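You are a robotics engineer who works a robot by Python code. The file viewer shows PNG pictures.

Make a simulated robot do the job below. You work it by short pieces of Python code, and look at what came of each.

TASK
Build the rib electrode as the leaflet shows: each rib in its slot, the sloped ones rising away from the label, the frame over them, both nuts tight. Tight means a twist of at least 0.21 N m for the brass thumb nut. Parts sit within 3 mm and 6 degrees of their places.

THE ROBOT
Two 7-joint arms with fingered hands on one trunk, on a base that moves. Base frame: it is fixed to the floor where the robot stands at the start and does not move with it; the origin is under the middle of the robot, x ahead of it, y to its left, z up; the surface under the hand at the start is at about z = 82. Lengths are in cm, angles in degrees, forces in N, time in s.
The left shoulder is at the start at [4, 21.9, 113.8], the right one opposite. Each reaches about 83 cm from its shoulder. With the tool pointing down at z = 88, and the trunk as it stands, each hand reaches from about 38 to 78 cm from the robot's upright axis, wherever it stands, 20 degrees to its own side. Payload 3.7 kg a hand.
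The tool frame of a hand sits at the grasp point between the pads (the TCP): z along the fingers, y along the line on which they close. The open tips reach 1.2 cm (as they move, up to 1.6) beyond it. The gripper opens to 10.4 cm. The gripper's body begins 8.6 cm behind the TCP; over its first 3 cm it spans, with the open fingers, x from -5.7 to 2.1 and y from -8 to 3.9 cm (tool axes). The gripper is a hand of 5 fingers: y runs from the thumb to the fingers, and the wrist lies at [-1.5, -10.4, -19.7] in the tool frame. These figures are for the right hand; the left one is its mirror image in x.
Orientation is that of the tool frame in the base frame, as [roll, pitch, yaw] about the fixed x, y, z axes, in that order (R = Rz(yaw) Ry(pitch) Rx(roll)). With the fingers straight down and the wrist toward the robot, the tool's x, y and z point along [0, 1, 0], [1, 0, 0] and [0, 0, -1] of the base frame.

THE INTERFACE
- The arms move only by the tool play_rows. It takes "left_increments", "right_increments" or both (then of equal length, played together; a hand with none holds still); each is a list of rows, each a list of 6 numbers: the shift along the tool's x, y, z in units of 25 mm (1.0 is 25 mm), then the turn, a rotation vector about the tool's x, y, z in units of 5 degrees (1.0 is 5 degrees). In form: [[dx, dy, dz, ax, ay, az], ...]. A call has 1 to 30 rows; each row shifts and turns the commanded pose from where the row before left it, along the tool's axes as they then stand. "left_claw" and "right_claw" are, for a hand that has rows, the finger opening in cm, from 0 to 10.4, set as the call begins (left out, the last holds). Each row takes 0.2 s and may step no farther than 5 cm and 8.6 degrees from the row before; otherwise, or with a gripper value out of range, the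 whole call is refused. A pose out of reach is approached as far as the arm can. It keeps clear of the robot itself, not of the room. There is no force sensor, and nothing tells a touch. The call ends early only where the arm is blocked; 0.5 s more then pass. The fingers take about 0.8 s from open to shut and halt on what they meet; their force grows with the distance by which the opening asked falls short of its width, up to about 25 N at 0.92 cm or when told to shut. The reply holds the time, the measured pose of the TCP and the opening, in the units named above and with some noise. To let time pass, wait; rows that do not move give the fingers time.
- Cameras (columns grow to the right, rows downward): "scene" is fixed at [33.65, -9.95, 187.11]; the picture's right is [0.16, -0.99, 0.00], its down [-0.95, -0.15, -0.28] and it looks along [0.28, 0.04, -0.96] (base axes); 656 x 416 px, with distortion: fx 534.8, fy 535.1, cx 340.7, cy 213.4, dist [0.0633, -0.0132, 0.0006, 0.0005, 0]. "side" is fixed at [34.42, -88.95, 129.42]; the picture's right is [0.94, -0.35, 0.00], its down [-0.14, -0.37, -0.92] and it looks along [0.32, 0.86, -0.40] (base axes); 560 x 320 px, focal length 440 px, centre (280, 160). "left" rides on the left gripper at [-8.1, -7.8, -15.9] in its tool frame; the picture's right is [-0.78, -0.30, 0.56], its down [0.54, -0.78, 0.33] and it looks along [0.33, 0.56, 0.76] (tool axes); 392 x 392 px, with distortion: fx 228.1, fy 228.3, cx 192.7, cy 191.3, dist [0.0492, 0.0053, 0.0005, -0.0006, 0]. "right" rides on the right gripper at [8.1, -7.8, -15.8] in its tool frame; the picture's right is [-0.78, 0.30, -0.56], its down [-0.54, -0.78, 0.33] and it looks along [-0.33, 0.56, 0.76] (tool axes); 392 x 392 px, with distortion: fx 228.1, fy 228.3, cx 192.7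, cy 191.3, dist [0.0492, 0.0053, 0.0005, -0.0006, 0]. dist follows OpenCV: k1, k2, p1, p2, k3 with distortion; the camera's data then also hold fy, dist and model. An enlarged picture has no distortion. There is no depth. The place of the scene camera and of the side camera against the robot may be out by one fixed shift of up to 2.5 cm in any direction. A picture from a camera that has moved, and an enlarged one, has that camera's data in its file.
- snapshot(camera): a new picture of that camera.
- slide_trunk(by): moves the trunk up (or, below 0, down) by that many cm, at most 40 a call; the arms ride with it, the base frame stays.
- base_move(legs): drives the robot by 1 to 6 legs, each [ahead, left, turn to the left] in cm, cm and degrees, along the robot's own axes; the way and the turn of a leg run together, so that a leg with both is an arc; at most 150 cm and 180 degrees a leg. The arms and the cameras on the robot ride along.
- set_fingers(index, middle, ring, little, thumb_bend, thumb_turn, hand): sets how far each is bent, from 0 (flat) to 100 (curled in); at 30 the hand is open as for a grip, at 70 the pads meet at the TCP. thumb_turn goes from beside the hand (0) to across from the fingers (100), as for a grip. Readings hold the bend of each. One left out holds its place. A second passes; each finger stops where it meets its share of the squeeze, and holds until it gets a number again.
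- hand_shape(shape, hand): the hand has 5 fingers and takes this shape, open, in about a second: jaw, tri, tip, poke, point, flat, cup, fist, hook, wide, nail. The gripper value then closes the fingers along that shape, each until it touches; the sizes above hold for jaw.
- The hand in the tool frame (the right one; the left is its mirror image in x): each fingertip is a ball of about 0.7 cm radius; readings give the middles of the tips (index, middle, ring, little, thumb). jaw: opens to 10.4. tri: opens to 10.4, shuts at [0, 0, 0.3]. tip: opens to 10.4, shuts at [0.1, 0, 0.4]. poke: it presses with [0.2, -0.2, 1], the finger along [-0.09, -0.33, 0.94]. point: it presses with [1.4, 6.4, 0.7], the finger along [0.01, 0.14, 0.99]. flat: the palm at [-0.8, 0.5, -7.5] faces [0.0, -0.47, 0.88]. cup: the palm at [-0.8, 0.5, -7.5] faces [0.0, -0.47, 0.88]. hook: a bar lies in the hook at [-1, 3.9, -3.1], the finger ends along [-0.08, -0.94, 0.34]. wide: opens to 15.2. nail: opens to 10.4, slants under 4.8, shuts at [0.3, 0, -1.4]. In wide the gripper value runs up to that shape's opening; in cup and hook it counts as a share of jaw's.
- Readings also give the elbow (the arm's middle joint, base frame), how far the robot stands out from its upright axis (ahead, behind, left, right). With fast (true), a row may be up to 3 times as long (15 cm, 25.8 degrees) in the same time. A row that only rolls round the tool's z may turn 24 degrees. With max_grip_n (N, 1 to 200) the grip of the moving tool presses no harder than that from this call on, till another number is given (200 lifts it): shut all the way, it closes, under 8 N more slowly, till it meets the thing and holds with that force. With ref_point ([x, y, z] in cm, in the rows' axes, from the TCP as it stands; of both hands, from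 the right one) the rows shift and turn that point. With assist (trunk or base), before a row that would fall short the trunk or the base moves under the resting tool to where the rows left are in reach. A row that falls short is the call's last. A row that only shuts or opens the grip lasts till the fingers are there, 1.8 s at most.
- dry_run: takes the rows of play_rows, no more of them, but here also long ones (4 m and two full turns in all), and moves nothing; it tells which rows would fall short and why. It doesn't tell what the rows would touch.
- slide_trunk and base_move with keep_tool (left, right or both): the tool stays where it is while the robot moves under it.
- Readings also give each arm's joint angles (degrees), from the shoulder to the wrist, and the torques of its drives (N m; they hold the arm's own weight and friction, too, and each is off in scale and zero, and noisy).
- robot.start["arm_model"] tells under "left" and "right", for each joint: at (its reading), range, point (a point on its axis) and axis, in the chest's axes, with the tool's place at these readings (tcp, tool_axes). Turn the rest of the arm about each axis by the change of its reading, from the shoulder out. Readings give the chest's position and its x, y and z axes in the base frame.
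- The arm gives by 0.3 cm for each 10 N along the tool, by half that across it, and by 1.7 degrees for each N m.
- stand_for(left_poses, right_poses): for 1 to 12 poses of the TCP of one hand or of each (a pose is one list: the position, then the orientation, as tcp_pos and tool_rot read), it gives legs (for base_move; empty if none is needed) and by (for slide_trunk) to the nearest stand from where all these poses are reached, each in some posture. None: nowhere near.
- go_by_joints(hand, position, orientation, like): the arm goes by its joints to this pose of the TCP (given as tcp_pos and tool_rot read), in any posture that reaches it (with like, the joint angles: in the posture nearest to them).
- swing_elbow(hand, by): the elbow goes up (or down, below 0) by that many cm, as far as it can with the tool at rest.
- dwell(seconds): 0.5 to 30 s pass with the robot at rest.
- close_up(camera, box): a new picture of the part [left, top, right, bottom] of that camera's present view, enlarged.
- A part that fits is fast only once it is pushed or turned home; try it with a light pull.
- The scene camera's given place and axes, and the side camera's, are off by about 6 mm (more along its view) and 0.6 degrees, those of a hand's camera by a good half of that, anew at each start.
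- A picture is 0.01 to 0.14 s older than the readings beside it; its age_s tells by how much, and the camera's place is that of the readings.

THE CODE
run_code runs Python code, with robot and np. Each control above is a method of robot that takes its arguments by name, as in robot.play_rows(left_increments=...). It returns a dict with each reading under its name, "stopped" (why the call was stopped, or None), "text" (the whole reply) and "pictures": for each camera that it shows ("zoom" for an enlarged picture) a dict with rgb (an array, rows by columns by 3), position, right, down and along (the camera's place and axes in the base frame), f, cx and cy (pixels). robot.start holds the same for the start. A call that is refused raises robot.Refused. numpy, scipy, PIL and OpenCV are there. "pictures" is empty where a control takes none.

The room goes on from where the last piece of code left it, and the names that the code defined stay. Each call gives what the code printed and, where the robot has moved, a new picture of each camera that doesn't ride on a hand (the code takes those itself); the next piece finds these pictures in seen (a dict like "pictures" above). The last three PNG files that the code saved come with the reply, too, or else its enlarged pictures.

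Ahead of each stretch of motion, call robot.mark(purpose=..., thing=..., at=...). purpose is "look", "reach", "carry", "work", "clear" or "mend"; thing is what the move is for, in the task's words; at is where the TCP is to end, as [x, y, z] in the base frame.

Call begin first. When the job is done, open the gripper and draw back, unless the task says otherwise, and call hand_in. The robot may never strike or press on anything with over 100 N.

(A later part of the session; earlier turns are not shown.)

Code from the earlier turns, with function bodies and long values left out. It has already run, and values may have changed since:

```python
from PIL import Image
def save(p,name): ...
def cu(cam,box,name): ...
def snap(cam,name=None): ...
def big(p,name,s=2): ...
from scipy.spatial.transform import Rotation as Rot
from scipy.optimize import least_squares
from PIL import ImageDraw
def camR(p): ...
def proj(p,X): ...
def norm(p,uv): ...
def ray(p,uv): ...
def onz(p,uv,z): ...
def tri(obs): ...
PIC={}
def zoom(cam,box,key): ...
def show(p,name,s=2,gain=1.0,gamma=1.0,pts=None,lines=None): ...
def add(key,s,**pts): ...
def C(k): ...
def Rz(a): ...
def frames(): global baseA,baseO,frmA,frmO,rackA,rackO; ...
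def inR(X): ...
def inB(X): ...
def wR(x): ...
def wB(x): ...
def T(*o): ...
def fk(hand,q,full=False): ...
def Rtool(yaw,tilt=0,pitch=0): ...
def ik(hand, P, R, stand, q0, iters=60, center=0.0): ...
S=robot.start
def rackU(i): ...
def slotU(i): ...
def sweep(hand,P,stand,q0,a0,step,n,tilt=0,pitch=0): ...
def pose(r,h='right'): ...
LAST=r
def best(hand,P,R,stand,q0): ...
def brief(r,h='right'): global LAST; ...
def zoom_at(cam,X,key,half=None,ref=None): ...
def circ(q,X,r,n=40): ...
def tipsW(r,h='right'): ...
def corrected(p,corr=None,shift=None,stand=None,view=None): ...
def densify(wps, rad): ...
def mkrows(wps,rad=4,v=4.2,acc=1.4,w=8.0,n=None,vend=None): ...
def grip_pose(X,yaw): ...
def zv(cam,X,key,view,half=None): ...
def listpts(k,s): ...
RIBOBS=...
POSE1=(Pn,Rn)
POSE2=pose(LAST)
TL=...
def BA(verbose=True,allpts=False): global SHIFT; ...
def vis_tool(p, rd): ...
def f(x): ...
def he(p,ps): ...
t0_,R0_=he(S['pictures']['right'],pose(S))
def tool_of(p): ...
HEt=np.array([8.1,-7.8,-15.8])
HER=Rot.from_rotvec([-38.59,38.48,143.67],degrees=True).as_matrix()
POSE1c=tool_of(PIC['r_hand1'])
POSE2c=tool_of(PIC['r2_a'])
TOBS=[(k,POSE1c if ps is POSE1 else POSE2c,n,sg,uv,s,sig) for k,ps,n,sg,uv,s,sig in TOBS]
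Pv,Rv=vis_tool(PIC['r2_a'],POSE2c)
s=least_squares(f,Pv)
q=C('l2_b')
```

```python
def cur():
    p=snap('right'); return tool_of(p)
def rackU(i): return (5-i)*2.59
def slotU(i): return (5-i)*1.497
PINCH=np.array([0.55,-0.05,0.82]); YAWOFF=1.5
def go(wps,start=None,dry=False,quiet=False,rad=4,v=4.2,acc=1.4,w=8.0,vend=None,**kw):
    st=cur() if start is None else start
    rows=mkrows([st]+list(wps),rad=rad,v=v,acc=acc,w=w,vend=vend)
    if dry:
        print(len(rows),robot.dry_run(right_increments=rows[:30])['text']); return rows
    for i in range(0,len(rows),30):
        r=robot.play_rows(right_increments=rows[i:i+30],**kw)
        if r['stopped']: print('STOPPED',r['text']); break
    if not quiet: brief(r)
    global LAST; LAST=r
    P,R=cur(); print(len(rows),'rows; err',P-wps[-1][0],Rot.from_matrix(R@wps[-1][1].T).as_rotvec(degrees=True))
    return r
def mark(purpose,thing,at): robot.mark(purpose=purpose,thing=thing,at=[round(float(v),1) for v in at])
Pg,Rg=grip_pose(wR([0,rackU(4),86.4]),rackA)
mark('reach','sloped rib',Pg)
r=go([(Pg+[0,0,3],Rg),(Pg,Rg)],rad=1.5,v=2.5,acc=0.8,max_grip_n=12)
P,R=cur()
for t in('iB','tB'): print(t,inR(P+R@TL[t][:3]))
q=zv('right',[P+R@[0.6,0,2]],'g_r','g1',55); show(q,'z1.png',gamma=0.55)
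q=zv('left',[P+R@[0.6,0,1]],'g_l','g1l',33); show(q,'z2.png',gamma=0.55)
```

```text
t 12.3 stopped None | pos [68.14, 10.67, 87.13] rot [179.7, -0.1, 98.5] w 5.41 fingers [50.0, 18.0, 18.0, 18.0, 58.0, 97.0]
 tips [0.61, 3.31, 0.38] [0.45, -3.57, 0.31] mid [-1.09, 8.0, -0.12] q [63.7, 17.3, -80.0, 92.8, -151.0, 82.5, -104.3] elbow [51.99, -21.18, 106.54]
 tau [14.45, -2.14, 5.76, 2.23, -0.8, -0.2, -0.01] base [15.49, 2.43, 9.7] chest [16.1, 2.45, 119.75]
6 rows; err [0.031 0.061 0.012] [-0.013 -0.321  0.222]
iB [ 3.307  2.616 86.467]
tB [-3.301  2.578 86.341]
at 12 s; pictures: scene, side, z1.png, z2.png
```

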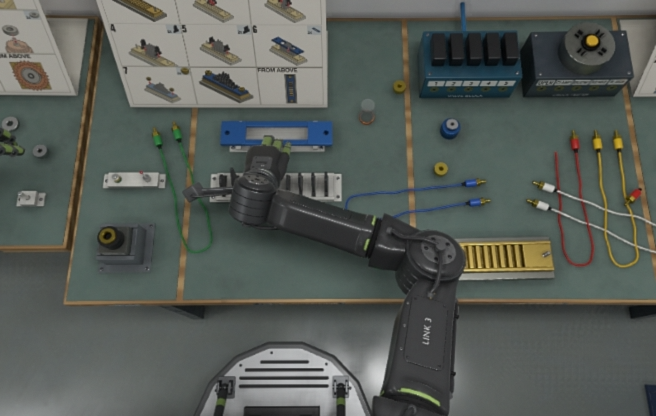

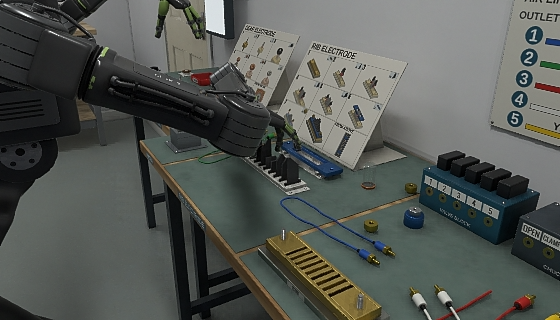

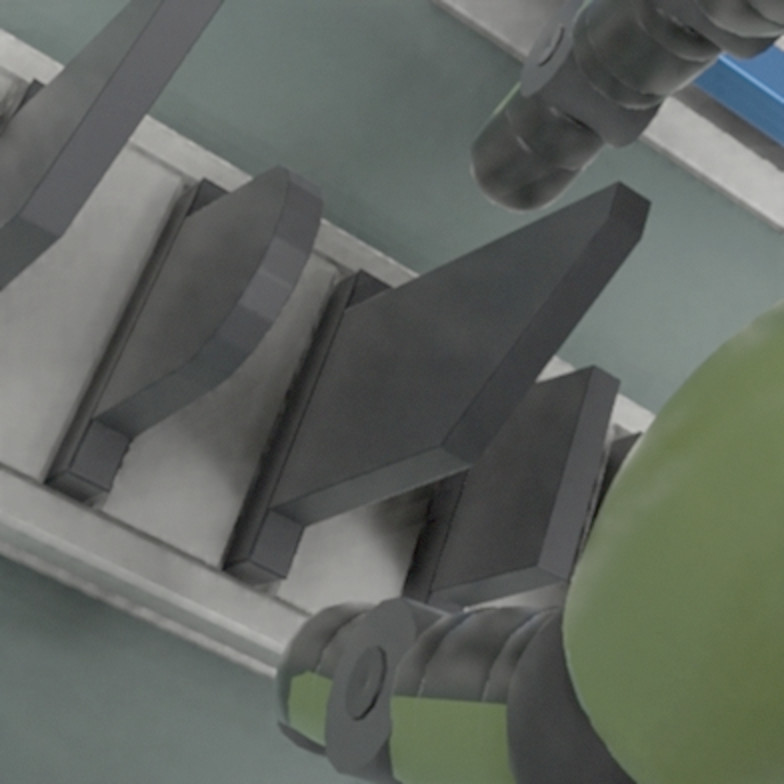

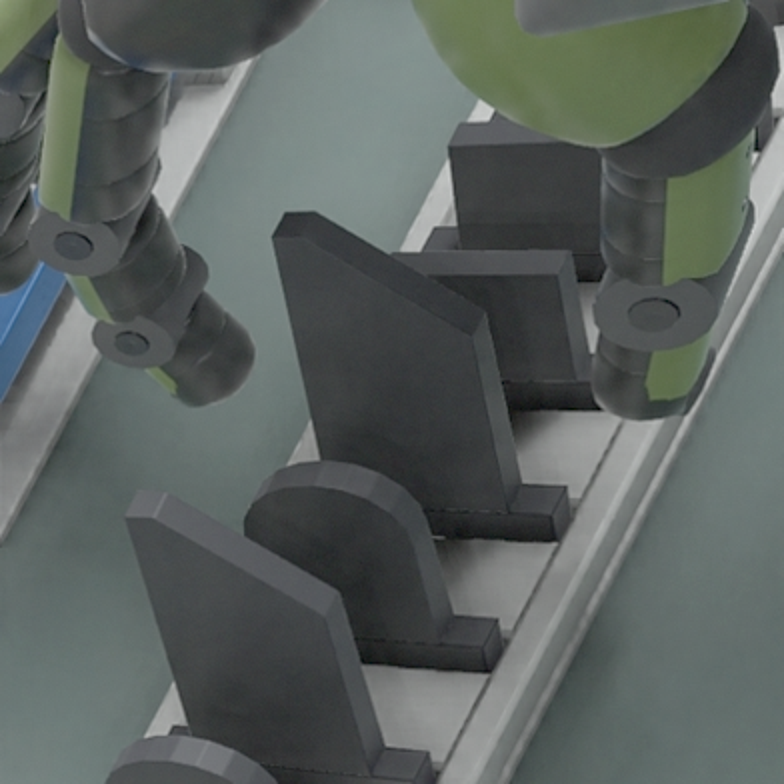

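```python
from scipy.ndimage import map_coordinates, gaussian_filter
BW,BT,FW,FT,FH=1.385,0.24,2.175,0.29,1.03
def prism(prof,t):
    # convex profile in x-z (counter-clockwise seen with x right, z up), thickness +-t in y
    n=len(prof); V=np.array([[x,-t,z] for x,z in prof]+[[x,t,z] for x,z in prof]); N=[]; E=[]
    for i in range(n):
        (x0,z0),(x1,z1)=prof[i],prof[(i+1)%n]; m=np.array([z1-z0,0,-(x1-x0)]); m/=np.linalg.norm(m); N.append(np.r_[m,m@V[i]])
    N+= [np.array([0,-1,0,t]),np.array([0,1,0,t])]
    for i in range(n):
        j=(i+1)%n; E+=[(i,j,i,n),(n+i,n+j,i,n+1),(j,n+j,i,j)]
    return dict(V=V,N=np.array(N),E=E)
def box(x0,x1,y0,y1,z0,z1):
    b=prism([(x0,z0),(x1,z0),(x1,z1),(x0,z1)],(y1-y0)/2); c=(y0+y1)/2; b['V']=b['V']+[0,c,0]; b['N'][:,3]+=b['N'][:,1]*c; return b
RZ=2.42
def rib(kind):
    top={'sloped':[(BW,6.36),(0.92,6.36),(-BW,4.16)],'pointed':[(BW,3.54),(0.17,5.06),(-0.17,5.06),(-BW,3.54)],'flat':[(BW,2.43),(-BW,2.43)],
         'round':[(BW*np.cos(a),RZ+BW*np.sin(a)) for a in np.linspace(0,np.pi,11)]}[kind]
    return [box(-FW,FW,-FT,FT,-FH,0),prism([(-BW,0),(BW,0)]+top,BT)]
def place(polys,P,R):
    out=[]
    for b in polys:
        n=b['N'][:,:3]@R.T; out.append(dict(V=b['V']@R.T+P,N=np.c_[n,b['N'][:,3]+n@P],E=b['E']))
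    return out
def hidden(X,o,polys,caps=()):
    d=o-X; L=np.linalg.norm(d,axis=1); d=d/L[:,None]; h=np.zeros(len(X),bool)
    for b in polys:
        n=b['N'][:,:3]; a=b['N'][:,3]-X@n.T-0.004; dn=d@n.T
        with np.errstate(divide='ignore',invalid='ignore'): t=a/dn
        tin=np.where(dn<0,t,-1e9).max(1); tout=np.where(dn>0,t,1e9).min(1)
        h|=(np.maximum(tin,0.02)<tout)
    for A,B,r in caps:
        for s in np.linspace(0,1,8):
            c=A+(B-A)*s; t=((c-X)*d).sum(1); h|=(t>-0.2)&(np.linalg.norm(np.cross(c-X,d),axis=1)<r)
    return h
def samples(q,polys,P,R,occ=(),caps=(),step=0.12,minang=20):
    o=q['position']; ol=R.T@(o-P); X=[]; D=[]; W=[]
    for b in polys:
        fr=b['N'][:,:3]@ol-b['N'][:,3]>0
        for i,j,f1,f2 in b['E']:
            if not(fr[f1] or fr[f2]): continue
            sil=fr[f1]!=fr[f2]
            if not sil and b['N'][f1,:3]@b['N'][f2,:3]>np.cos(np.radians(minang)): continue
            A,B=b['V'][i],b['V'][j]; L=np.linalg.norm(B-A); n=max(1,int(L/step)-1)
            for t in (np.arange(n)+1)/(n+1): X.append(A+(B-A)*t); D.append((B-A)/L); W.append(1.0 if sil else 0.6)
    X,D,W=np.array(X),np.array(D),np.array(W); Xw=X@R.T+P
    k=~hidden(Xw,o,list(occ)+place(polys,P,R),caps); uv=proj(q,Xw); H,Wd=q['rgb'].shape[:2]
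    k&=(uv[:,0]>6)&(uv[:,0]<Wd-6)&(uv[:,1]>6)&(uv[:,1]<H-6)
    return X[k],D[k],W[k]
def feat(q):
    return gaussian_filter((q['rgb']/255.)**0.55,(0.8,0.8,0))
def search(q,F,Xw,Dw,w,thr=0.006):
    uv=proj(q,Xw); t=proj(q,Xw+Dw*0.02)-uv; t/=np.linalg.norm(t,axis=1)[:,None]+1e-12; n=np.c_[-t[:,1],t[:,0]]
    s=np.arange(-w-1,w+1.01,0.5); pr=0
    for a in(-2,-1,0,1,2):
        pts=uv[:,None,:]+s[None,:,None]*n[:,None,:]+a*t[:,None,:]-0.5
        pr=pr+np.stack([map_coordinates(F[...,c],[pts[...,1],pts[...,0]],order=1,mode='nearest') for c in range(3)],-1)/5
    g=np.linalg.norm(pr[:,2:]-pr[:,:-2],axis=2)/np.sqrt(3); s=s[1:-1]
    pk=(g[:,1:-1]>=g[:,:-2])&(g[:,1:-1]>=g[:,2:]); sc=np.sqrt(g[:,1:-1])*pk*np.exp(-0.5*(s[1:-1]/(w*0.9))**2); i=sc.argmax(1)+1; a=np.arange(len(i))
    g0,g1,g2=g[a,i-1],g[a,i],g[a,i+1]; off=s[i]+0.5*np.clip(0.5*(g0-g2)/(g0-2*g1+g2-1e-9),-1,1)
    return uv+off[:,None]*n,n,(g1>thr)&(sc.max(1)>0),g1
def fitpose(qs,polys,P,R,occ=(),caps=(),ws=(10,6,3,2),prior=(0.5,8),verbose=True,sampler=None):
    Fs=[feat(q) for q in qs]; P0,R0_=np.array(P,float),R; sp=np.r_[np.broadcast_to(prior[0],3),np.broadcast_to(prior[1],3)]; x=np.zeros(6)
    def ps(x): return P0+R0_@x[:3],R0_@Rot.from_rotvec(np.radians(x[3:])).as_matrix()
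    for w in ws:
        P,R=ps(x); M=[]
        for q,F in zip(qs,Fs):
            X,D,W=(sampler or samples)(q,polys,P,R,occ,caps)
            if len(X)==0: continue
            m,n,ok,g=search(q,F,X@R.T+P,D@R.T,w); M.append((q,X[ok],m[ok],n[ok],W[ok]*np.minimum(1,g[ok]/0.02)**0.5))
        def res(x):
            P,R=ps(x); return np.concatenate([((proj(q,X@R.T+P)-m)*n).sum(1)*W for q,X,m,n,W in M if len(X)]+[x/sp])
        s=least_squares(res,x,loss='cauchy',f_scale=max(0.5,w/5)); x=s.x
    P,R=ps(x); r=s.fun[:-6]
    if verbose:
        cov=np.linalg.inv(s.jac.T@s.jac); print('fit n',[len(m[1]) for m in M],'med|r|',round(float(np.median(np.abs(r))),2),'inl',round(float((np.abs(r)<0.8).mean()),2),'d',x,'sd',np.sqrt(np.diag(cov)))
    return P,R
def overlay(q,name,items,occ=(),caps=(),s=2,gamma=0.55,sampler=None):
    a=np.clip(255*(q['rgb']/255.)**gamma,0,255).astype(np.uint8); im=Image.fromarray(a).resize((a.shape[1]*s,a.shape[0]*s),Image.BICUBIC); d=ImageDraw.Draw(im)
    for k,(polys,P,R) in enumerate(items):
        X,D,W=(base_samples if polys is None else samples)(q,polys,P,R,occ,caps)
        if len(X):
            for u in proj(q,X@R.T+P)*s-0.5: d.rectangle([u[0]-.5,u[1]-.5,u[0]+.5,u[1]+.5],fill=[(255,0,0),(0,255,255),(255,0,255)][k%3])
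    im.save(name)
def handcaps(P,R,rd):
    t=np.array(rd['right_fingertips']); i,th=t[0],t[4]; c=[]
    c.append((i+[0,-0.15,0.42],i+[0,0.7,-1.1],0.78)); c.append((i+[0,0.7,-1.1],[0.6,3.9,-4],1.1)); c.append(([0.6,3.9,-4],[0.6,3,-8],1.2))
    c.append((th+[0,0.1,0.6],th+[-0.2,-0.8,-1.7],0.85)); c.append((th+[-0.2,-0.8,-1.7],[0,-4.5,-5],1.3)); c.append(([0,-4.6,-5.5],[-0.5,-5,-9],2.0))
    for j in(1,2,3): c.append((t[j]+[0,0,0.5],[t[j][0],3.5,-8],1.0))
    return [(P+R@np.array(a,float),P+R@np.array(b,float),r) for a,b,r in c]
KIND={1:'round',2:'sloped',3:'round',4:'sloped',5:'flat',6:'flat',7:'pointed',8:'pointed',9:'sloped'}
RACKZ=83.52
def rackpose(i): return wR([0,rackU(i),RACKZ]),Rz(rackA+(180 if i==9 else 0))
INRACK=set(range(1,10))
def rackocc(skip): 
    o=place([box(-2.9,2.9,-12,12,81,82.93)],rackO,Rz(rackA))
    for i in INRACK:
        if i!=skip: o+=place(rib(KIND[i]),*rackpose(i))
    return o
P,R=cur(); caps=handcaps(P,R,LAST)
Pr,Rr=fitpose([C('g_r'),C('g_l')],rib('sloped'),*rackpose(4),occ=rackocc(4),caps=caps)
print('rib in rack',inR(Pr),Rot.from_matrix(Rz(rackA).T@Rr).as_rotvec(degrees=True))
overlay(C('g_r'),'z1.png',[(rib('sloped'),Pr,Rr),(rib('round'),*rackpose(3)),(rib('flat'),*rackpose(5))],occ=rackocc(0),caps=caps)
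overlay(C('g_l'),'z2.png',[(rib('sloped'),Pr,Rr),(rib('round'),*rackpose(3)),(rib('flat'),*rackpose(5))],occ=rackocc(0),caps=caps)
```

```text
fit n [287, 193] med|r| 0.42 inl 0.67 d [-0.106  0.382  0.548 -1.243 -1.688  0.618] sd [0.015 0.011 0.024 0.116 0.18  0.224]
rib in rack [-0.106  2.972 84.068] [-1.243 -1.688  0.618]
at 12 s; pictures: z1.png, z2.png
```

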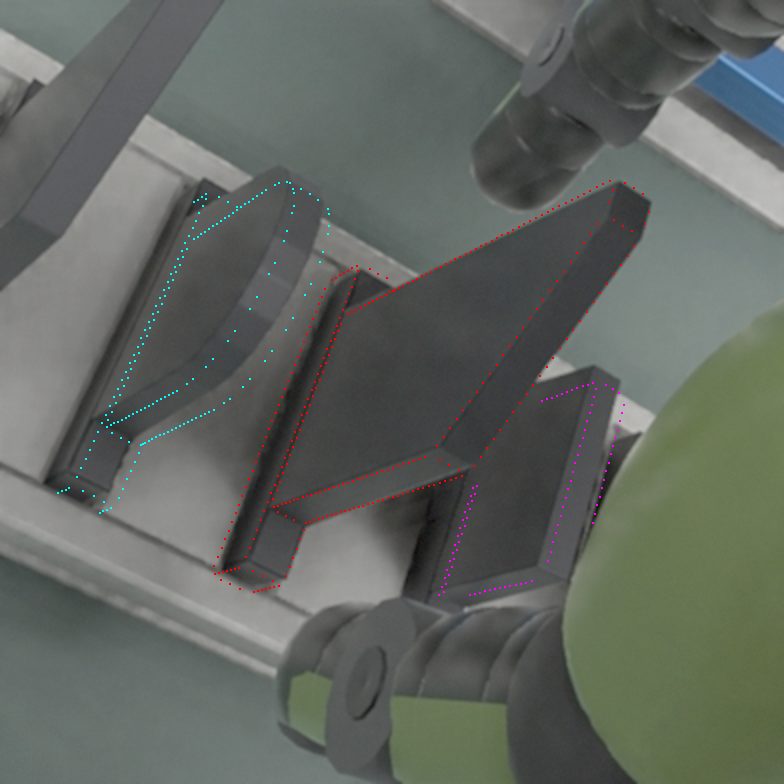

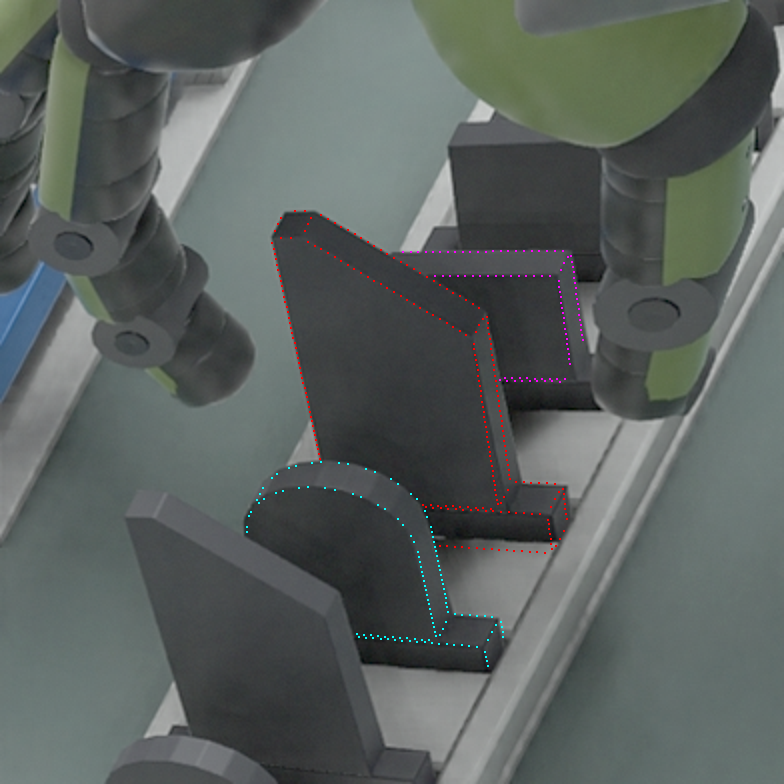

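```python
def rackmodel():
    o=[]
    for i in INRACK: o+=place(rib(KIND[i]),np.array([0,rackU(i),RACKZ-85]),Rz(180 if i==9 else 0))
    return o
def locate_rack(keys,**kw):
    P,R=tool_of(PIC[keys[0]]); caps=handcaps(P,R,LAST); O=rackO+[0,0,85]
    Pf,Rf=fitpose([C(k) for k in keys],rackmodel(),O,Rz(rackA),occ=place([box(-2.9,2.9,-12,12,81,82.95)],rackO,Rz(rackA)),caps=caps,prior=(0.2,0.3),**kw)
    D=Rz(rackA)@Rf.T
    return D@(P-Pf)+O,D@R,(Pf,Rf)
zv('right',[P+R@[0.6,0,2]],'g_r2','g1',120)
Pv,Rv,fr=locate_rack(['g_r','g_r2'],ws=(12,8,4,2,2)); print(P,Pv,LAST['right_tcp_pos'],Rot.from_matrix(Rv@R.T).as_rotvec(degrees=True))
for t in('iB','tB'): print(t,inR(Pv+Rv@TL[t][:3]))
for nm,(Pp,Rp) in dict(cam=(P,R),vis=(Pv,Rv),read=pose(LAST)).items(): print(nm,proj(C('g_l'),Pp+Rp@(TL['iP'][:3]+[TL['iP'][3],0,0]))*2,'seen (130,342)')
overlay(C('g_r'),'z1.png',[(rackmodel(),*fr)],caps=caps,occ=place([box(-2.9,2.9,-12,12,81,82.95)],rackO,Rz(rackA)))
overlay(C('g_r2'),'z2.png',[(rackmodel(),*fr)],caps=caps,occ=place([box(-2.9,2.9,-12,12,81,82.95)],rackO,Rz(rackA)))
print(PIC['g_r']['age_s'])
```

```text
fit n [612, 918] med|r| 0.46 inl 0.73 d [0.099 0.185 0.049 0.039 0.538 0.479] sd [0.01  0.006 0.016 0.076 0.192 0.08 ]
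[68.167 10.948 87.232] [68.097 10.75  87.181] [68.14, 10.67, 87.13] [ 0.053 -0.537 -0.479]
iB [ 3.216  2.405 86.447]
tB [-3.391  2.423 86.259]
cam [[124.098 350.028]] seen (130,342)
vis [[135.663 339.901]] seen (130,342)
read [[136.818 340.332]] seen (130,342)
0.054
at 12 s; pictures: z1.png, z2.png
```

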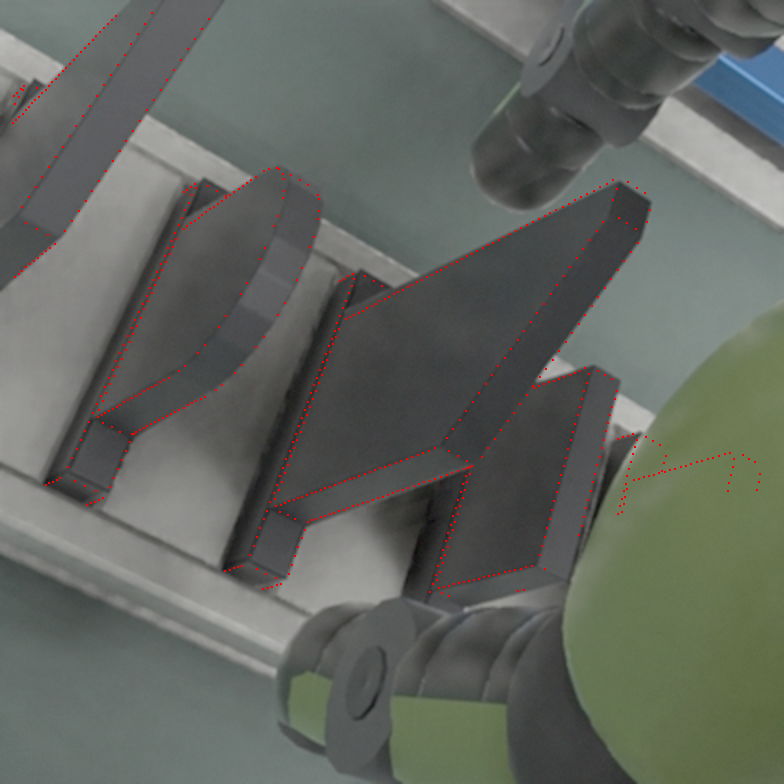

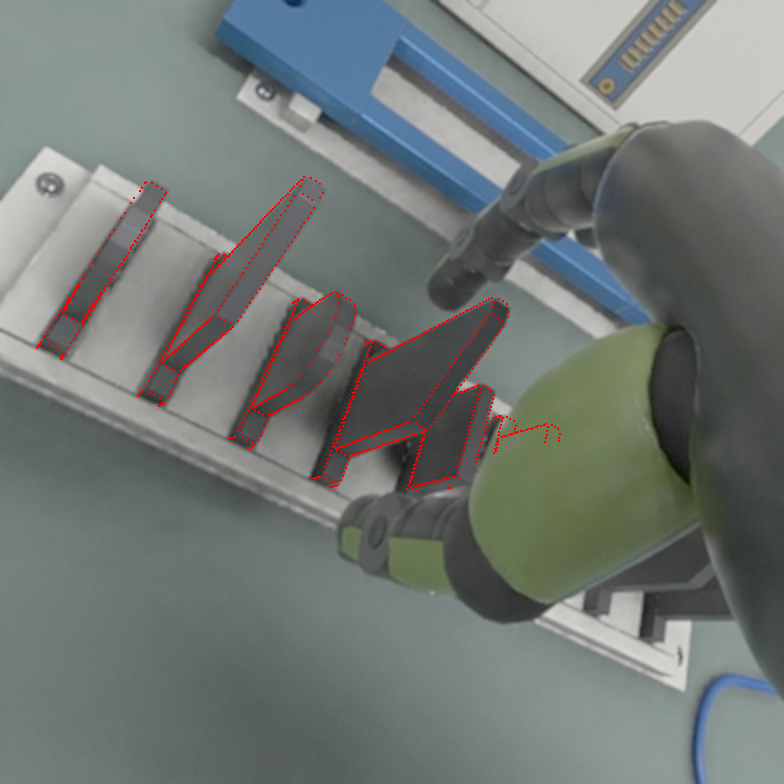

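```python
def nudge(dW,rotW=(0,0,0),n=1,R=None,**kw):
    R=pose(LAST)[1] if R is None else R
    rows=[[float(x) for x in np.r_[R.T@np.array(dW,float)/2.5,R.T@np.array(rotW,float)/5]/n]]*n
    r=robot.play_rows(right_increments=rows,**kw); brief(r); return r
r=nudge(Rz(rackA)@[0.05,0.15,0])
r=robot.set_fingers(index=70,thumb_bend=70,hand='right'); brief(r)
P,R=cur()
q=zv('right',[P+R@[0.6,0,2]],'g_r','g2',55); show(q,'z1.png',gamma=0.55)
q=zv('left',[P+R@[0.6,0,1]],'g_l','g1l',33); show(q,'z2.png',gamma=0.55)
```

```text
t 12.8 stopped None | pos [68.31, 10.91, 87.05] rot [179.8, -0.1, 98.5] w 5.41 fingers [50.0, 18.0, 18.0, 18.0, 58.0, 97.0]
 tips [0.61, 3.31, 0.38] [0.45, -3.57, 0.31] mid [-1.09, 8.0, -0.12] q [63.8, 17.0, -80.0, 92.4, -150.9, 82.4, -104.4] elbow [52.3, -20.97, 106.44]
 tau [15.2, -1.91, 5.77, 1.85, -0.7, -0.3, -0.08] base [15.49, 2.43, 9.7] chest [16.11, 2.46, 119.75]
t 14.1 stopped None | pos [68.12, 10.93, 87.11] rot [179.8, -0.1, 98.6] w 2.55 fingers [52.0, 18.0, 18.0, 18.0, 69.0, 98.0]
 tips [0.8, 2.74, 0.76] [0.58, -1.19, 0.36] mid [-1.09, 8.0, -0.12] q [63.8, 17.1, -80.0, 92.5, -150.8, 82.5, -104.4] elbow [52.06, -21.32, 106.51]
 tau [15.16, -0.85, 6.08, 1.46, -1.08, -0.27, -0.06] base [15.49, 2.43, 9.7] chest [16.05, 2.45, 119.76]
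at 14 s; pictures: scene, side, z1.png, z2.png
```

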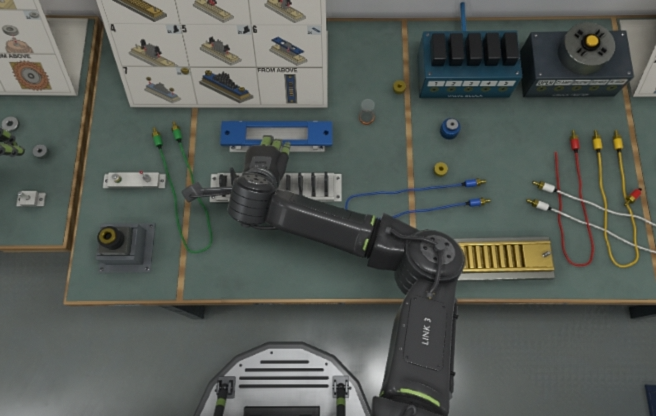

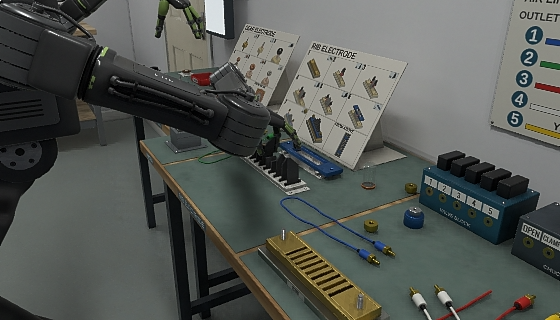

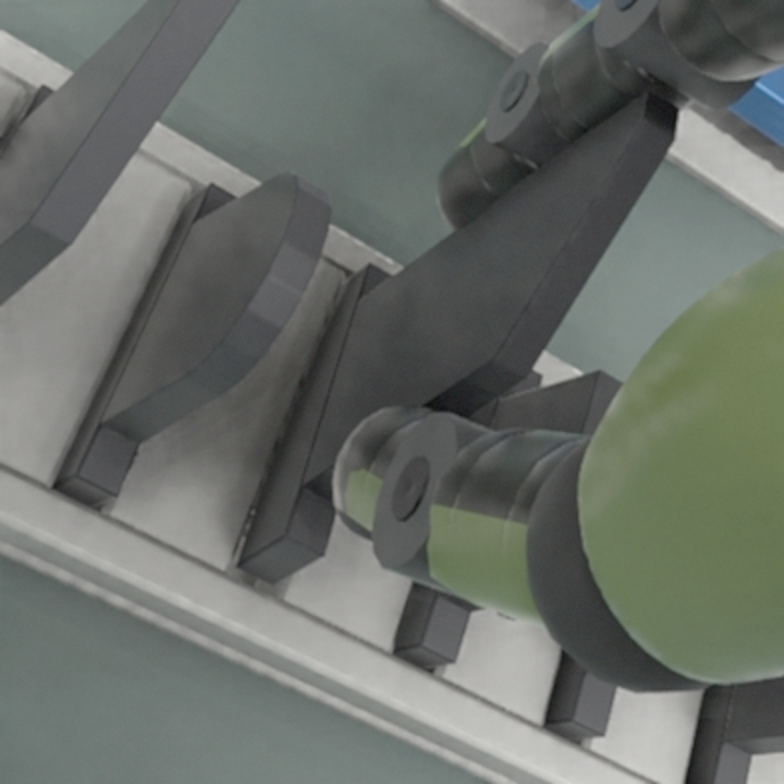

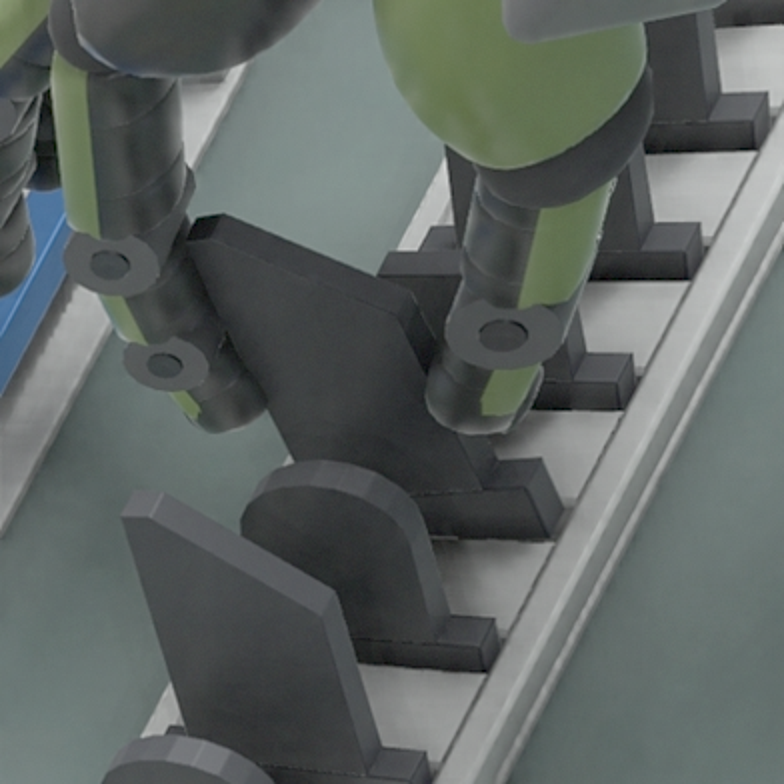

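```python
FW=2.14
caps=handcaps(P,R,LAST)
INRACK.discard(4)
zv('right',[P+R@[0.6,0,2]],'g_r2','g2',120)
Pv,Rv,fr=locate_rack(['g_r','g_r2'],ws=(12,8,4,2,2)); print(P,Pv,LAST['right_tcp_pos'],Rot.from_matrix(Rv@R.T).as_rotvec(degrees=True))
def moved(q,P,R,Pv,Rv):
    D=Rv@R.T; q=dict(q); Rc=D@camR(q); q.update(position=D@(q['position']-P)+Pv,right=Rc[:,0],down=Rc[:,1],along=Rc[:,2]); return q
qr=moved(C('g_r'),P,R,Pv,Rv); ql=C('g_l')
pts={'topFL':((646,92),(187,238),[BW,BT,6.36]),'footNL':((291,541),(533,487),[-FW,FT,0]),'footNLb':((241,566),(553,537),[-FW,FT,-FH]),'lowNL':((491,361),(398,317),[-BW,BT,4.16]),'footNR':((323,556),(541,459),[-FW,-FT,0])}
P0,R0r=rackpose(4)
def f(x):
    Rr=R0r@Rot.from_rotvec(x[3:]).as_matrix(); r=[]
    for a,b,X in pts.values(): r+=[proj(qr,P0+x[:3]+Rr@X)[0]-np.array(a)/2,proj(ql,P0+x[:3]+Rr@X)[0]-np.array(b)/2]
    return np.concatenate(r)
s=least_squares(f,np.zeros(6),loss='soft_l1'); print(s.fun.round(1),np.degrees(s.x[3:]))
for n,(a,b,X) in pts.items(): print(n,inR(tri([(qr,np.array(a)/2),(ql,np.array(b)/2)])[0]))
caps=handcaps(Pv,Rv,LAST)
Pr,Rr=fitpose([qr,ql],rib('sloped'),P0+s.x[:3],R0r@Rot.from_rotvec(s.x[3:]).as_matrix(),occ=rackocc(4),caps=caps,ws=(4,3,2))
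print('rib in rack',inR(Pr),Rot.from_matrix(Rz(rackA).T@Rr).as_rotvec(degrees=True))
overlay(qr,'z1.png',[(rib('sloped'),Pr,Rr)],occ=rackocc(0),caps=caps)
overlay(ql,'z2.png',[(rib('sloped'),Pr,Rr)],occ=rackocc(0),caps=caps)
```

```text
fit n [312, 585] med|r| 0.49 inl 0.68 d [ 0.032  0.09   0.143  0.349 -0.018  0.468] sd [0.016 0.007 0.025 0.073 0.222 0.101]
[68.137 10.937 87.226] [68.135 10.858 87.072] [68.12, 10.93, 87.11] [-0.347 -0.042 -0.468]
[ 2.6 -1.9 -0.2  4.  -3.7 -0.2 -1.6  1.3  1.1  0.1 -1.9 -3.7  1.6  0.7  1.1  1.3 -0.2  2.2  2.3  0.3] [-0.671 11.19  -0.877]
topFL [ 2.646  2.944 89.887]
footNL [-1.868  2.754 84.026]
footNLb [-2.066  2.787 82.805]
lowNL [-0.465  3.042 88.329]
footNR [-1.898  2.383 84.254]
fit n [210, 170] med|r| 0.3 inl 0.78 d [-0.05   0.092  0.197 -0.442 -0.521 -0.145] sd [0.019 0.011 0.021 0.123 0.261 0.234]
rib in rack [ 0.163  2.679 83.955] [-1.129 10.672 -0.975]
at 14 s; pictures: z1.png, z2.png
```

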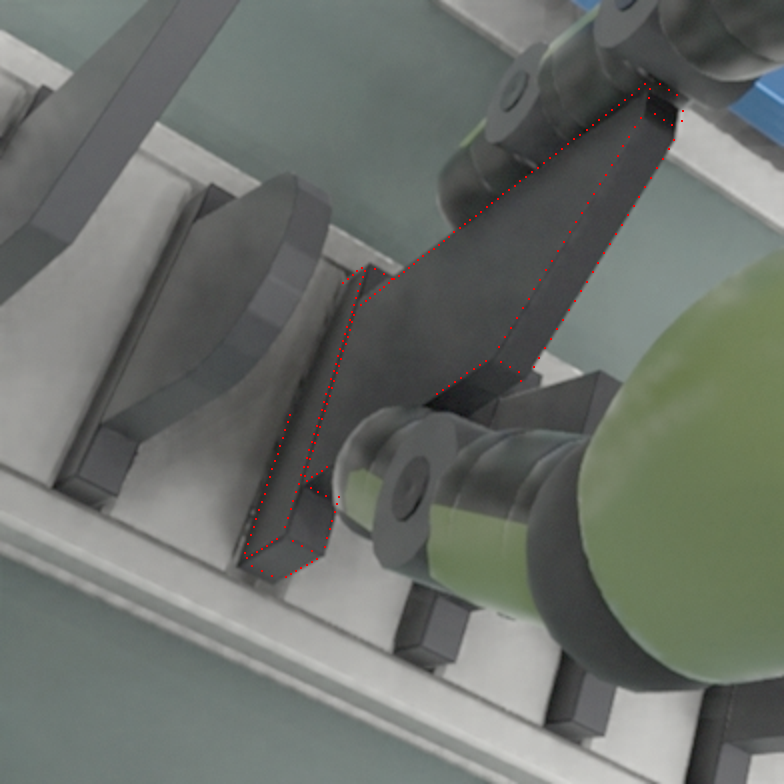

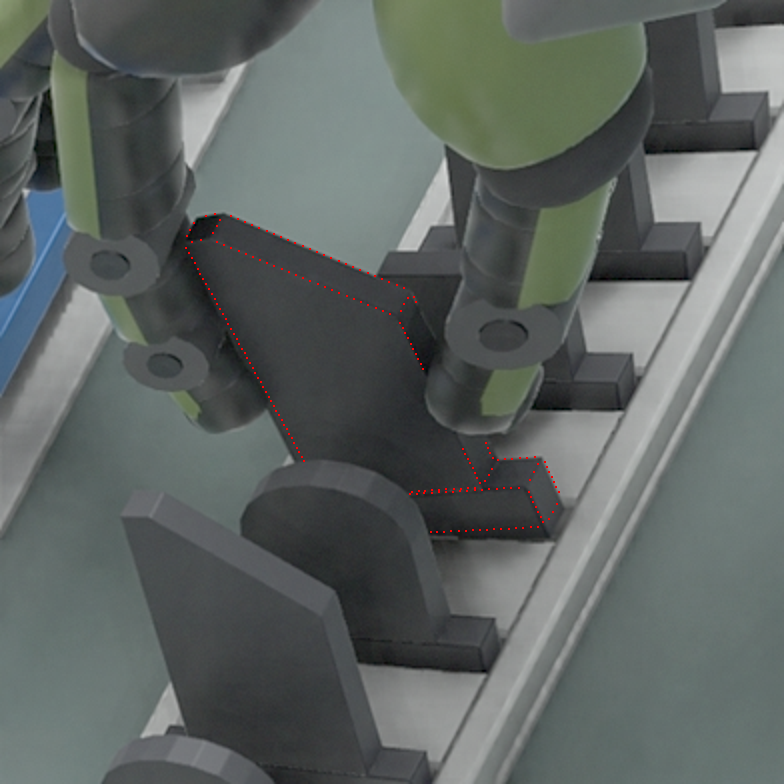

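```python
FH=1.17
G=(Rv.T@(Pr-Pv),Rv.T@Rr); print(G[0])
mark('carry','sloped rib',wB([0,0,89]))
P,R=cur()
r=go([(P+[0,0,4.5],R)],start=(P,R),v=1.5,acc=0.4)
P,R=cur(); caps=handcaps(P,R,LAST)
Pr,Rr=P+R@G[0],R@G[1]
qr=zv('right',[Pr+Rr@[0,0,2]],'g_r','g3',48); ql=zv('left',[Pr+Rr@[0,0,2.5]],'g_l','g1l',33)
Pr1,Rr1=fitpose([qr],rib('sloped'),Pr,Rr,caps=caps,ws=(8,4,3,2))
G1=(R.T@(Pr1-P),R.T@Rr1); print('in hand',G1[0],Rot.from_matrix(Rz(rackA).T@Rr1).as_rotvec(degrees=True))
overlay(qr,'z1.png',[(rib('sloped'),Pr1,Rr1)],caps=caps)
overlay(ql,'z2.png',[(rib('sloped'),Pr1,Rr1),(rib('round'),*rackpose(3))],occ=rackocc(0),caps=caps)
```

```text
[0.695 0.107 3.112]
t 16.0 stopped None | pos [68.22, 10.68, 91.58] rot [179.8, -0.1, 98.5] w 2.24 fingers [52.0, 18.0, 18.0, 18.0, 69.0, 100.0]
 tips [0.67, 2.81, 0.68] [0.27, -0.9, 0.32] mid [-1.09, 8.0, -0.12] q [68.0, 17.7, -77.7, 95.7, -146.5, 87.1, -105.4] elbow [53.08, -21.24, 108.76]
 tau [15.4, -1.88, 6.31, 1.34, -0.7, -0.39, -0.08] base [15.49, 2.43, 9.7] chest [16.11, 2.46, 119.75]
7 rows; err [-0.026  0.008 -0.153] [-0.035 -0.084 -0.076]
fit n [216] med|r| 0.27 inl 0.85 d [-0.151  0.192  0.02   2.461  0.202  3.919] sd [0.04  0.025 0.062 0.203 0.412 0.207]
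in hand [ 0.886 -0.041  3.066] [ 1.952 10.788  3.122]
at 16 s; pictures: scene, side, z1.png, z2.png
```

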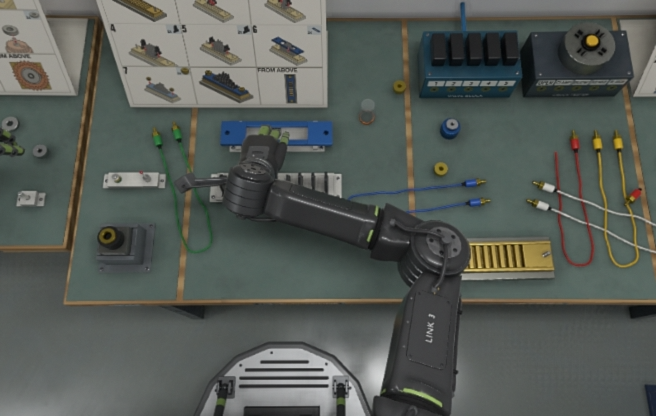

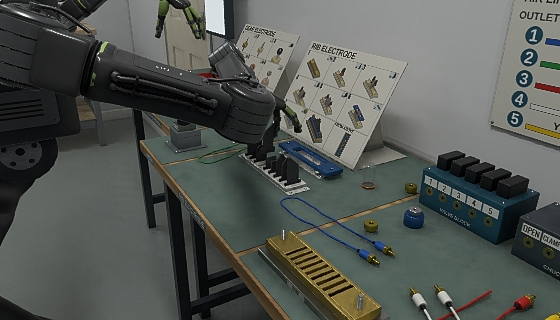

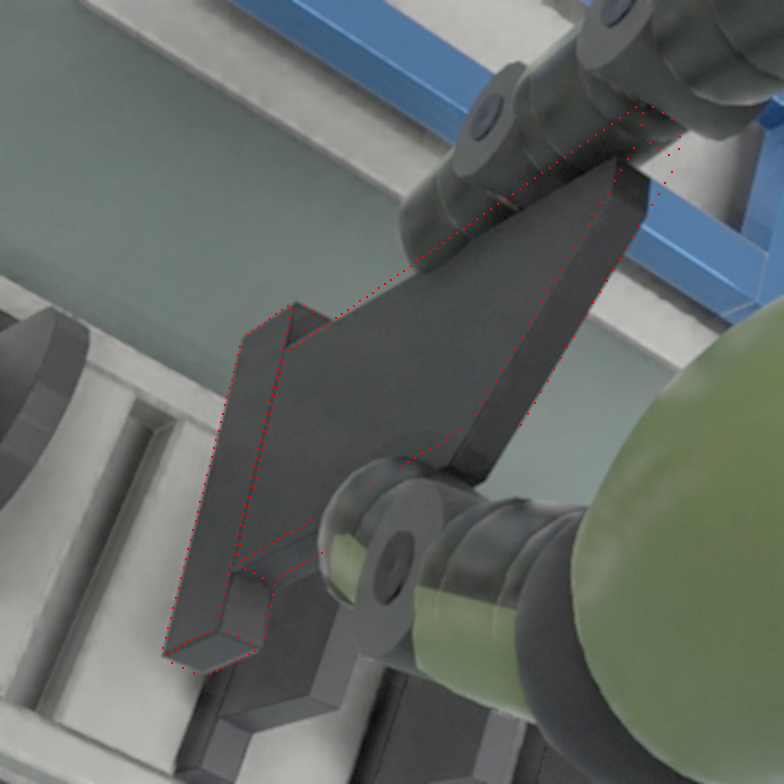

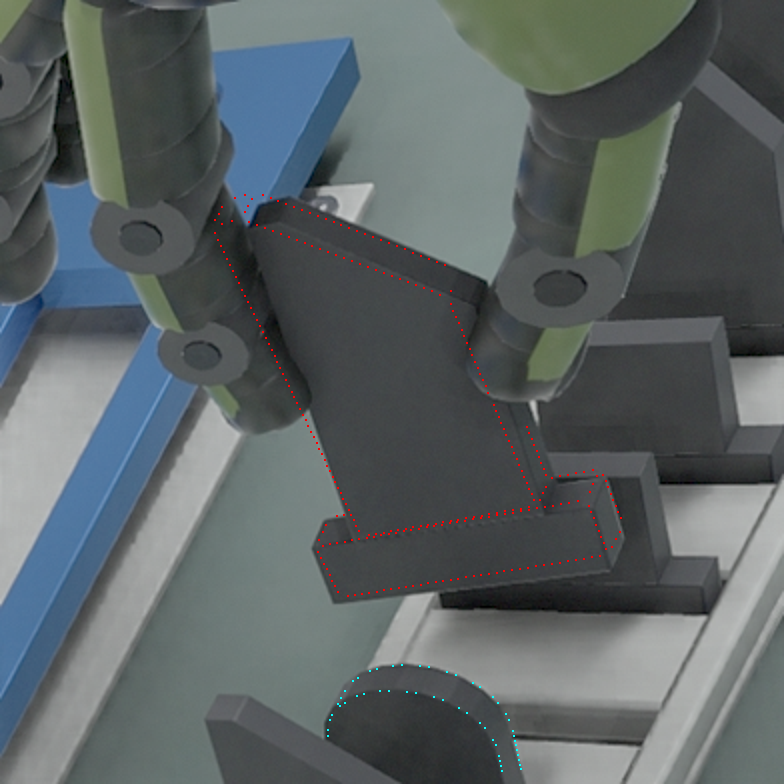

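```python
def pnp(obs,P0,R0r,s=2,prior=(1,20)):
    def f(x):
        Rr=R0r@Rot.from_rotvec(np.radians(x[3:])).as_matrix()
        return np.concatenate([proj(q,P0+x[:3]+Rr@np.array(X))[0]-np.array(uv)/s for q,uv,X in obs]+[x[:3]/prior[0],x[3:]/prior[1]])
    o=least_squares(f,np.zeros(6),loss='soft_l1'); print('pnp res',o.fun[:-6].round(1))
    return P0+o.x[:3],R0r@Rot.from_rotvec(np.radians(o.x[3:])).as_matrix()
oR=[(qr,(616,157),[BW,BT,6.36]),(qr,(650,181),[BW,-BT,6.36]),(qr,(646,216),[0.92,-BT,6.36]),(qr,(296,302),[FW,FT,0]),(qr,(243,337),[FW,FT,-FH]),(qr,(162,655),[-FW,FT,-FH]),(qr,(203,673),[-FW,-FT,-FH]),(qr,(219,630),[-FW,FT,0]),(qr,(262,649),[-FW,-FT,0]),(qr,(486,484),[-BW,-BT,4.16])]
oL=[(ql,(250,225),[BW,BT,6.36]),(ql,(287,197),[0.92,-BT,6.36]),(ql,(487,281),[-BW,-BT,4.16]),(ql,(312,549),[FW,FT,0]),(ql,(332,603),[FW,FT,-FH]),(ql,(611,569),[-FW,FT,-FH]),(ql,(606,477),[-FW,-FT,0]),(ql,(591,508),[-FW,FT,0])]
for nm,o,qs in (('R',oR,[qr]),('L',oL,[ql]),('both',oR+oL,[qr,ql])):
    Pr1,Rr1=pnp(o,Pr,Rr); print(nm,inR(Pr1),Rot.from_matrix(Rz(rackA).T@Rr1).as_rotvec(degrees=True))
    Pr1,Rr1=fitpose(qs,rib('sloped'),Pr1,Rr1,caps=caps,ws=(3,2,2)); print(nm,inR(Pr1),Rot.from_matrix(Rz(rackA).T@Rr1).as_rotvec(degrees=True),'in hand',R.T@(Pr1-P))
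    tw=np.array(LAST['right_fingertips'])@R.T+P; print('   tips in rib',Rr1.T@(tw[0]-Pr1),Rr1.T@(tw[4]-Pr1))
overlay(qr,'z1.png',[(rib('sloped'),Pr1,Rr1)],caps=caps)
overlay(ql,'z2.png',[(rib('sloped'),Pr1,Rr1)],caps=caps)
```

```text
pnp res [-0.2  0.2  0.7 -1.4  0.8 -0.1 -2.5  2.5  0.2  0.3  2.  -0.6  2.6 -1.6 -1.3  0.8 -1.2 -0.3 -0.7  0.8]
R [ 0.381  2.588 87.464] [2.061 6.368 5.63 ]
fit n [239] med|r| 0.32 inl 0.78 d [-0.129  0.113  0.203 -0.482 -0.282  0.097] sd [0.03  0.031 0.059 0.184 0.289 0.215]
R [ 0.265  2.681 87.684] [1.599 6.061 5.748] in hand [0.594 0.217 3.889]
   tips in rib [ 2.223 -0.128  3.473] [-1.525 -0.057  3.429]
pnp res [-2.5  1.7  0.5 -1.1  0.8 -0.9  0.4  1.   0.2 -0.8 -1.4 -2.3 -0.5  1.   0.7  0.9]
L [ 0.159  2.761 88.097] [1.977 5.967 6.01 ]
fit n [231] med|r| 0.37 inl 0.77 d [-0.188  0.303  0.243 -0.19   0.048  0.357] sd [0.066 0.118 0.116 0.304 0.274 0.362]
L [-0.032  3.035 88.37 ] [1.804 5.999 6.378] in hand [ 0.94  -0.086  3.202]
   tips in rib [ 2.549 -0.553  2.831] [-1.198 -0.44   2.791]
pnp res [ 2.8 -2.3  4.7 -3.7  4.4 -1.3 -0.3 -0.7  2.6 -3.   2.   1.8  3.4  0.8 -1.7  3.8 -0.7  2.8  0.1  4.7 -0.1  5.1  2.9  2.3  2.7  3.1  0.2  1.8 -0.5 -0.4 -1.8
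  0.2 -0.4  3.8  0.8  3.8]
both [ 0.157  2.786 88.048] [1.088 4.909 5.897]
fit n [194, 225] med|r| 0.31 inl 0.79 d [-0.028  0.078  0.111  0.966  0.66   0.133] sd [0.011 0.009 0.016 0.15  0.202 0.284]
both [ 0.131  2.859 88.163] [2.025 5.617 5.995] in hand [0.768 0.08  3.409]
   tips in rib [ 2.41  -0.326  2.999] [-1.337 -0.237  2.985]
at 16 s; pictures: z1.png, z2.png
```

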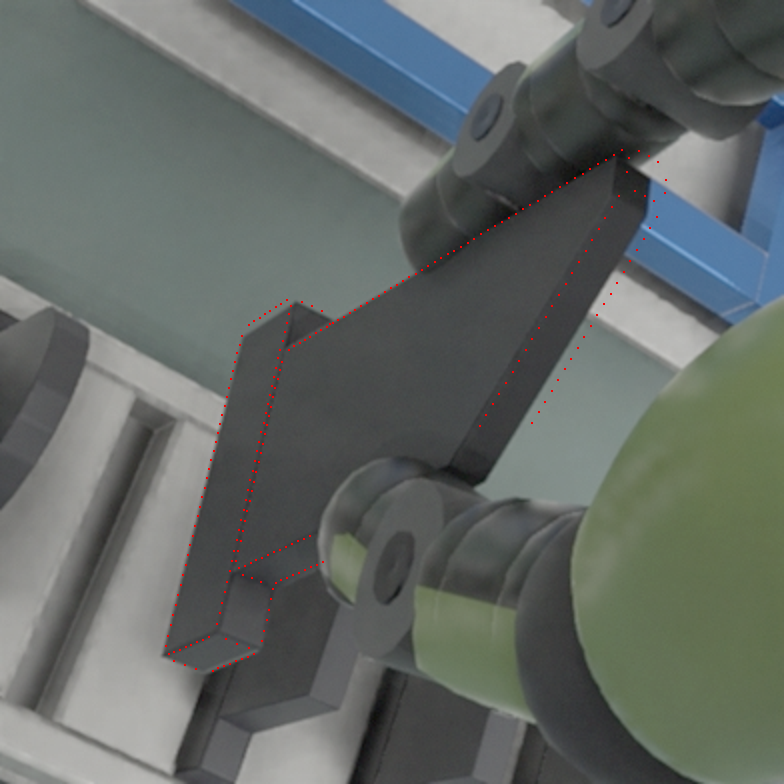

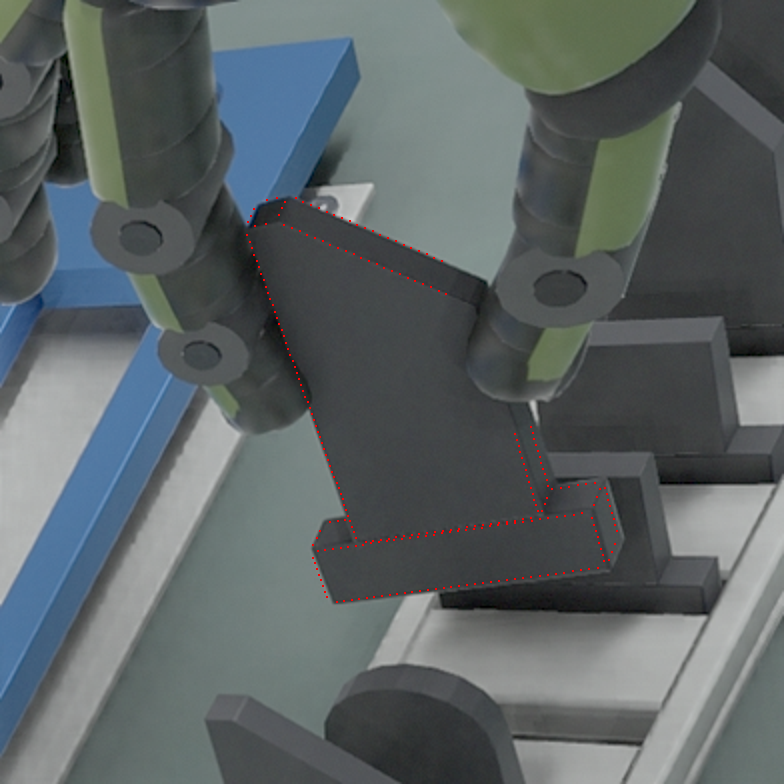

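```python
PR_,RR_=fitpose([qr],rib('sloped'),*pnp(oR,Pr,Rr),caps=caps,ws=(3,2,2))
PL_,RL_=fitpose([ql],rib('sloped'),*pnp(oL,Pr,Rr),caps=caps,ws=(3,2,2))
def inobj(q,P,R): return moved(q,P,R,np.zeros(3),np.eye(3))
a,b=inobj(qr,PR_,RR_),inobj(ql,PL_,RL_)
for n,u1,u2 in [('thumbball',(386,522),(515,358)),('thumbpin',(394,566),(560,287)),('idxball',(450,230),(262,392)),('idxpin',(486,116),(201,354)),('idxpip',(617,5),(141,236))]:
    print(n,*tri([(a,np.array(u1)/2),(b,np.array(u2)/2)]))
qs_=zv('side',[Pr1+Rr1@[0,0,2.5]],'g_s','',35); show(qs_,'z1.png',gamma=0.5)
q=zv('right',[P+R@[0.3,-0.9,0.8]],'tmp','g3',33); show(q,'z2.png',gamma=0.5)
```

```text
pnp res [-0.2  0.2  0.7 -1.4  0.8 -0.1 -2.5  2.5  0.2  0.3  2.  -0.6  2.6 -1.6 -1.3  0.8 -1.2 -0.3 -0.7  0.8]
fit n [239] med|r| 0.32 inl 0.78 d [-0.129  0.113  0.203 -0.482 -0.282  0.097] sd [0.03  0.031 0.059 0.184 0.289 0.215]
pnp res [-2.5  1.7  0.5 -1.1  0.8 -0.9  0.4  1.   0.2 -0.8 -1.4 -2.3 -0.5  1.   0.7  0.9]
fit n [231] med|r| 0.37 inl 0.77 d [-0.188  0.303  0.243 -0.19   0.048  0.357] sd [0.066 0.118 0.116 0.304 0.274 0.362]
thumbball [-1.587  0.145  3.046] [0.008, 0.008]
thumbpin [-2.915  1.111  4.99 ] [0.003, 0.003]
idxball [2.068 0.046 3.18 ] [0.072, 0.072]
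idxpin [2.229 0.921 4.943] [0.012, 0.012]
idxpip [2.288 1.081 7.323] [0.054, 0.054]
at 16 s; pictures: z1.png, z2.png
```

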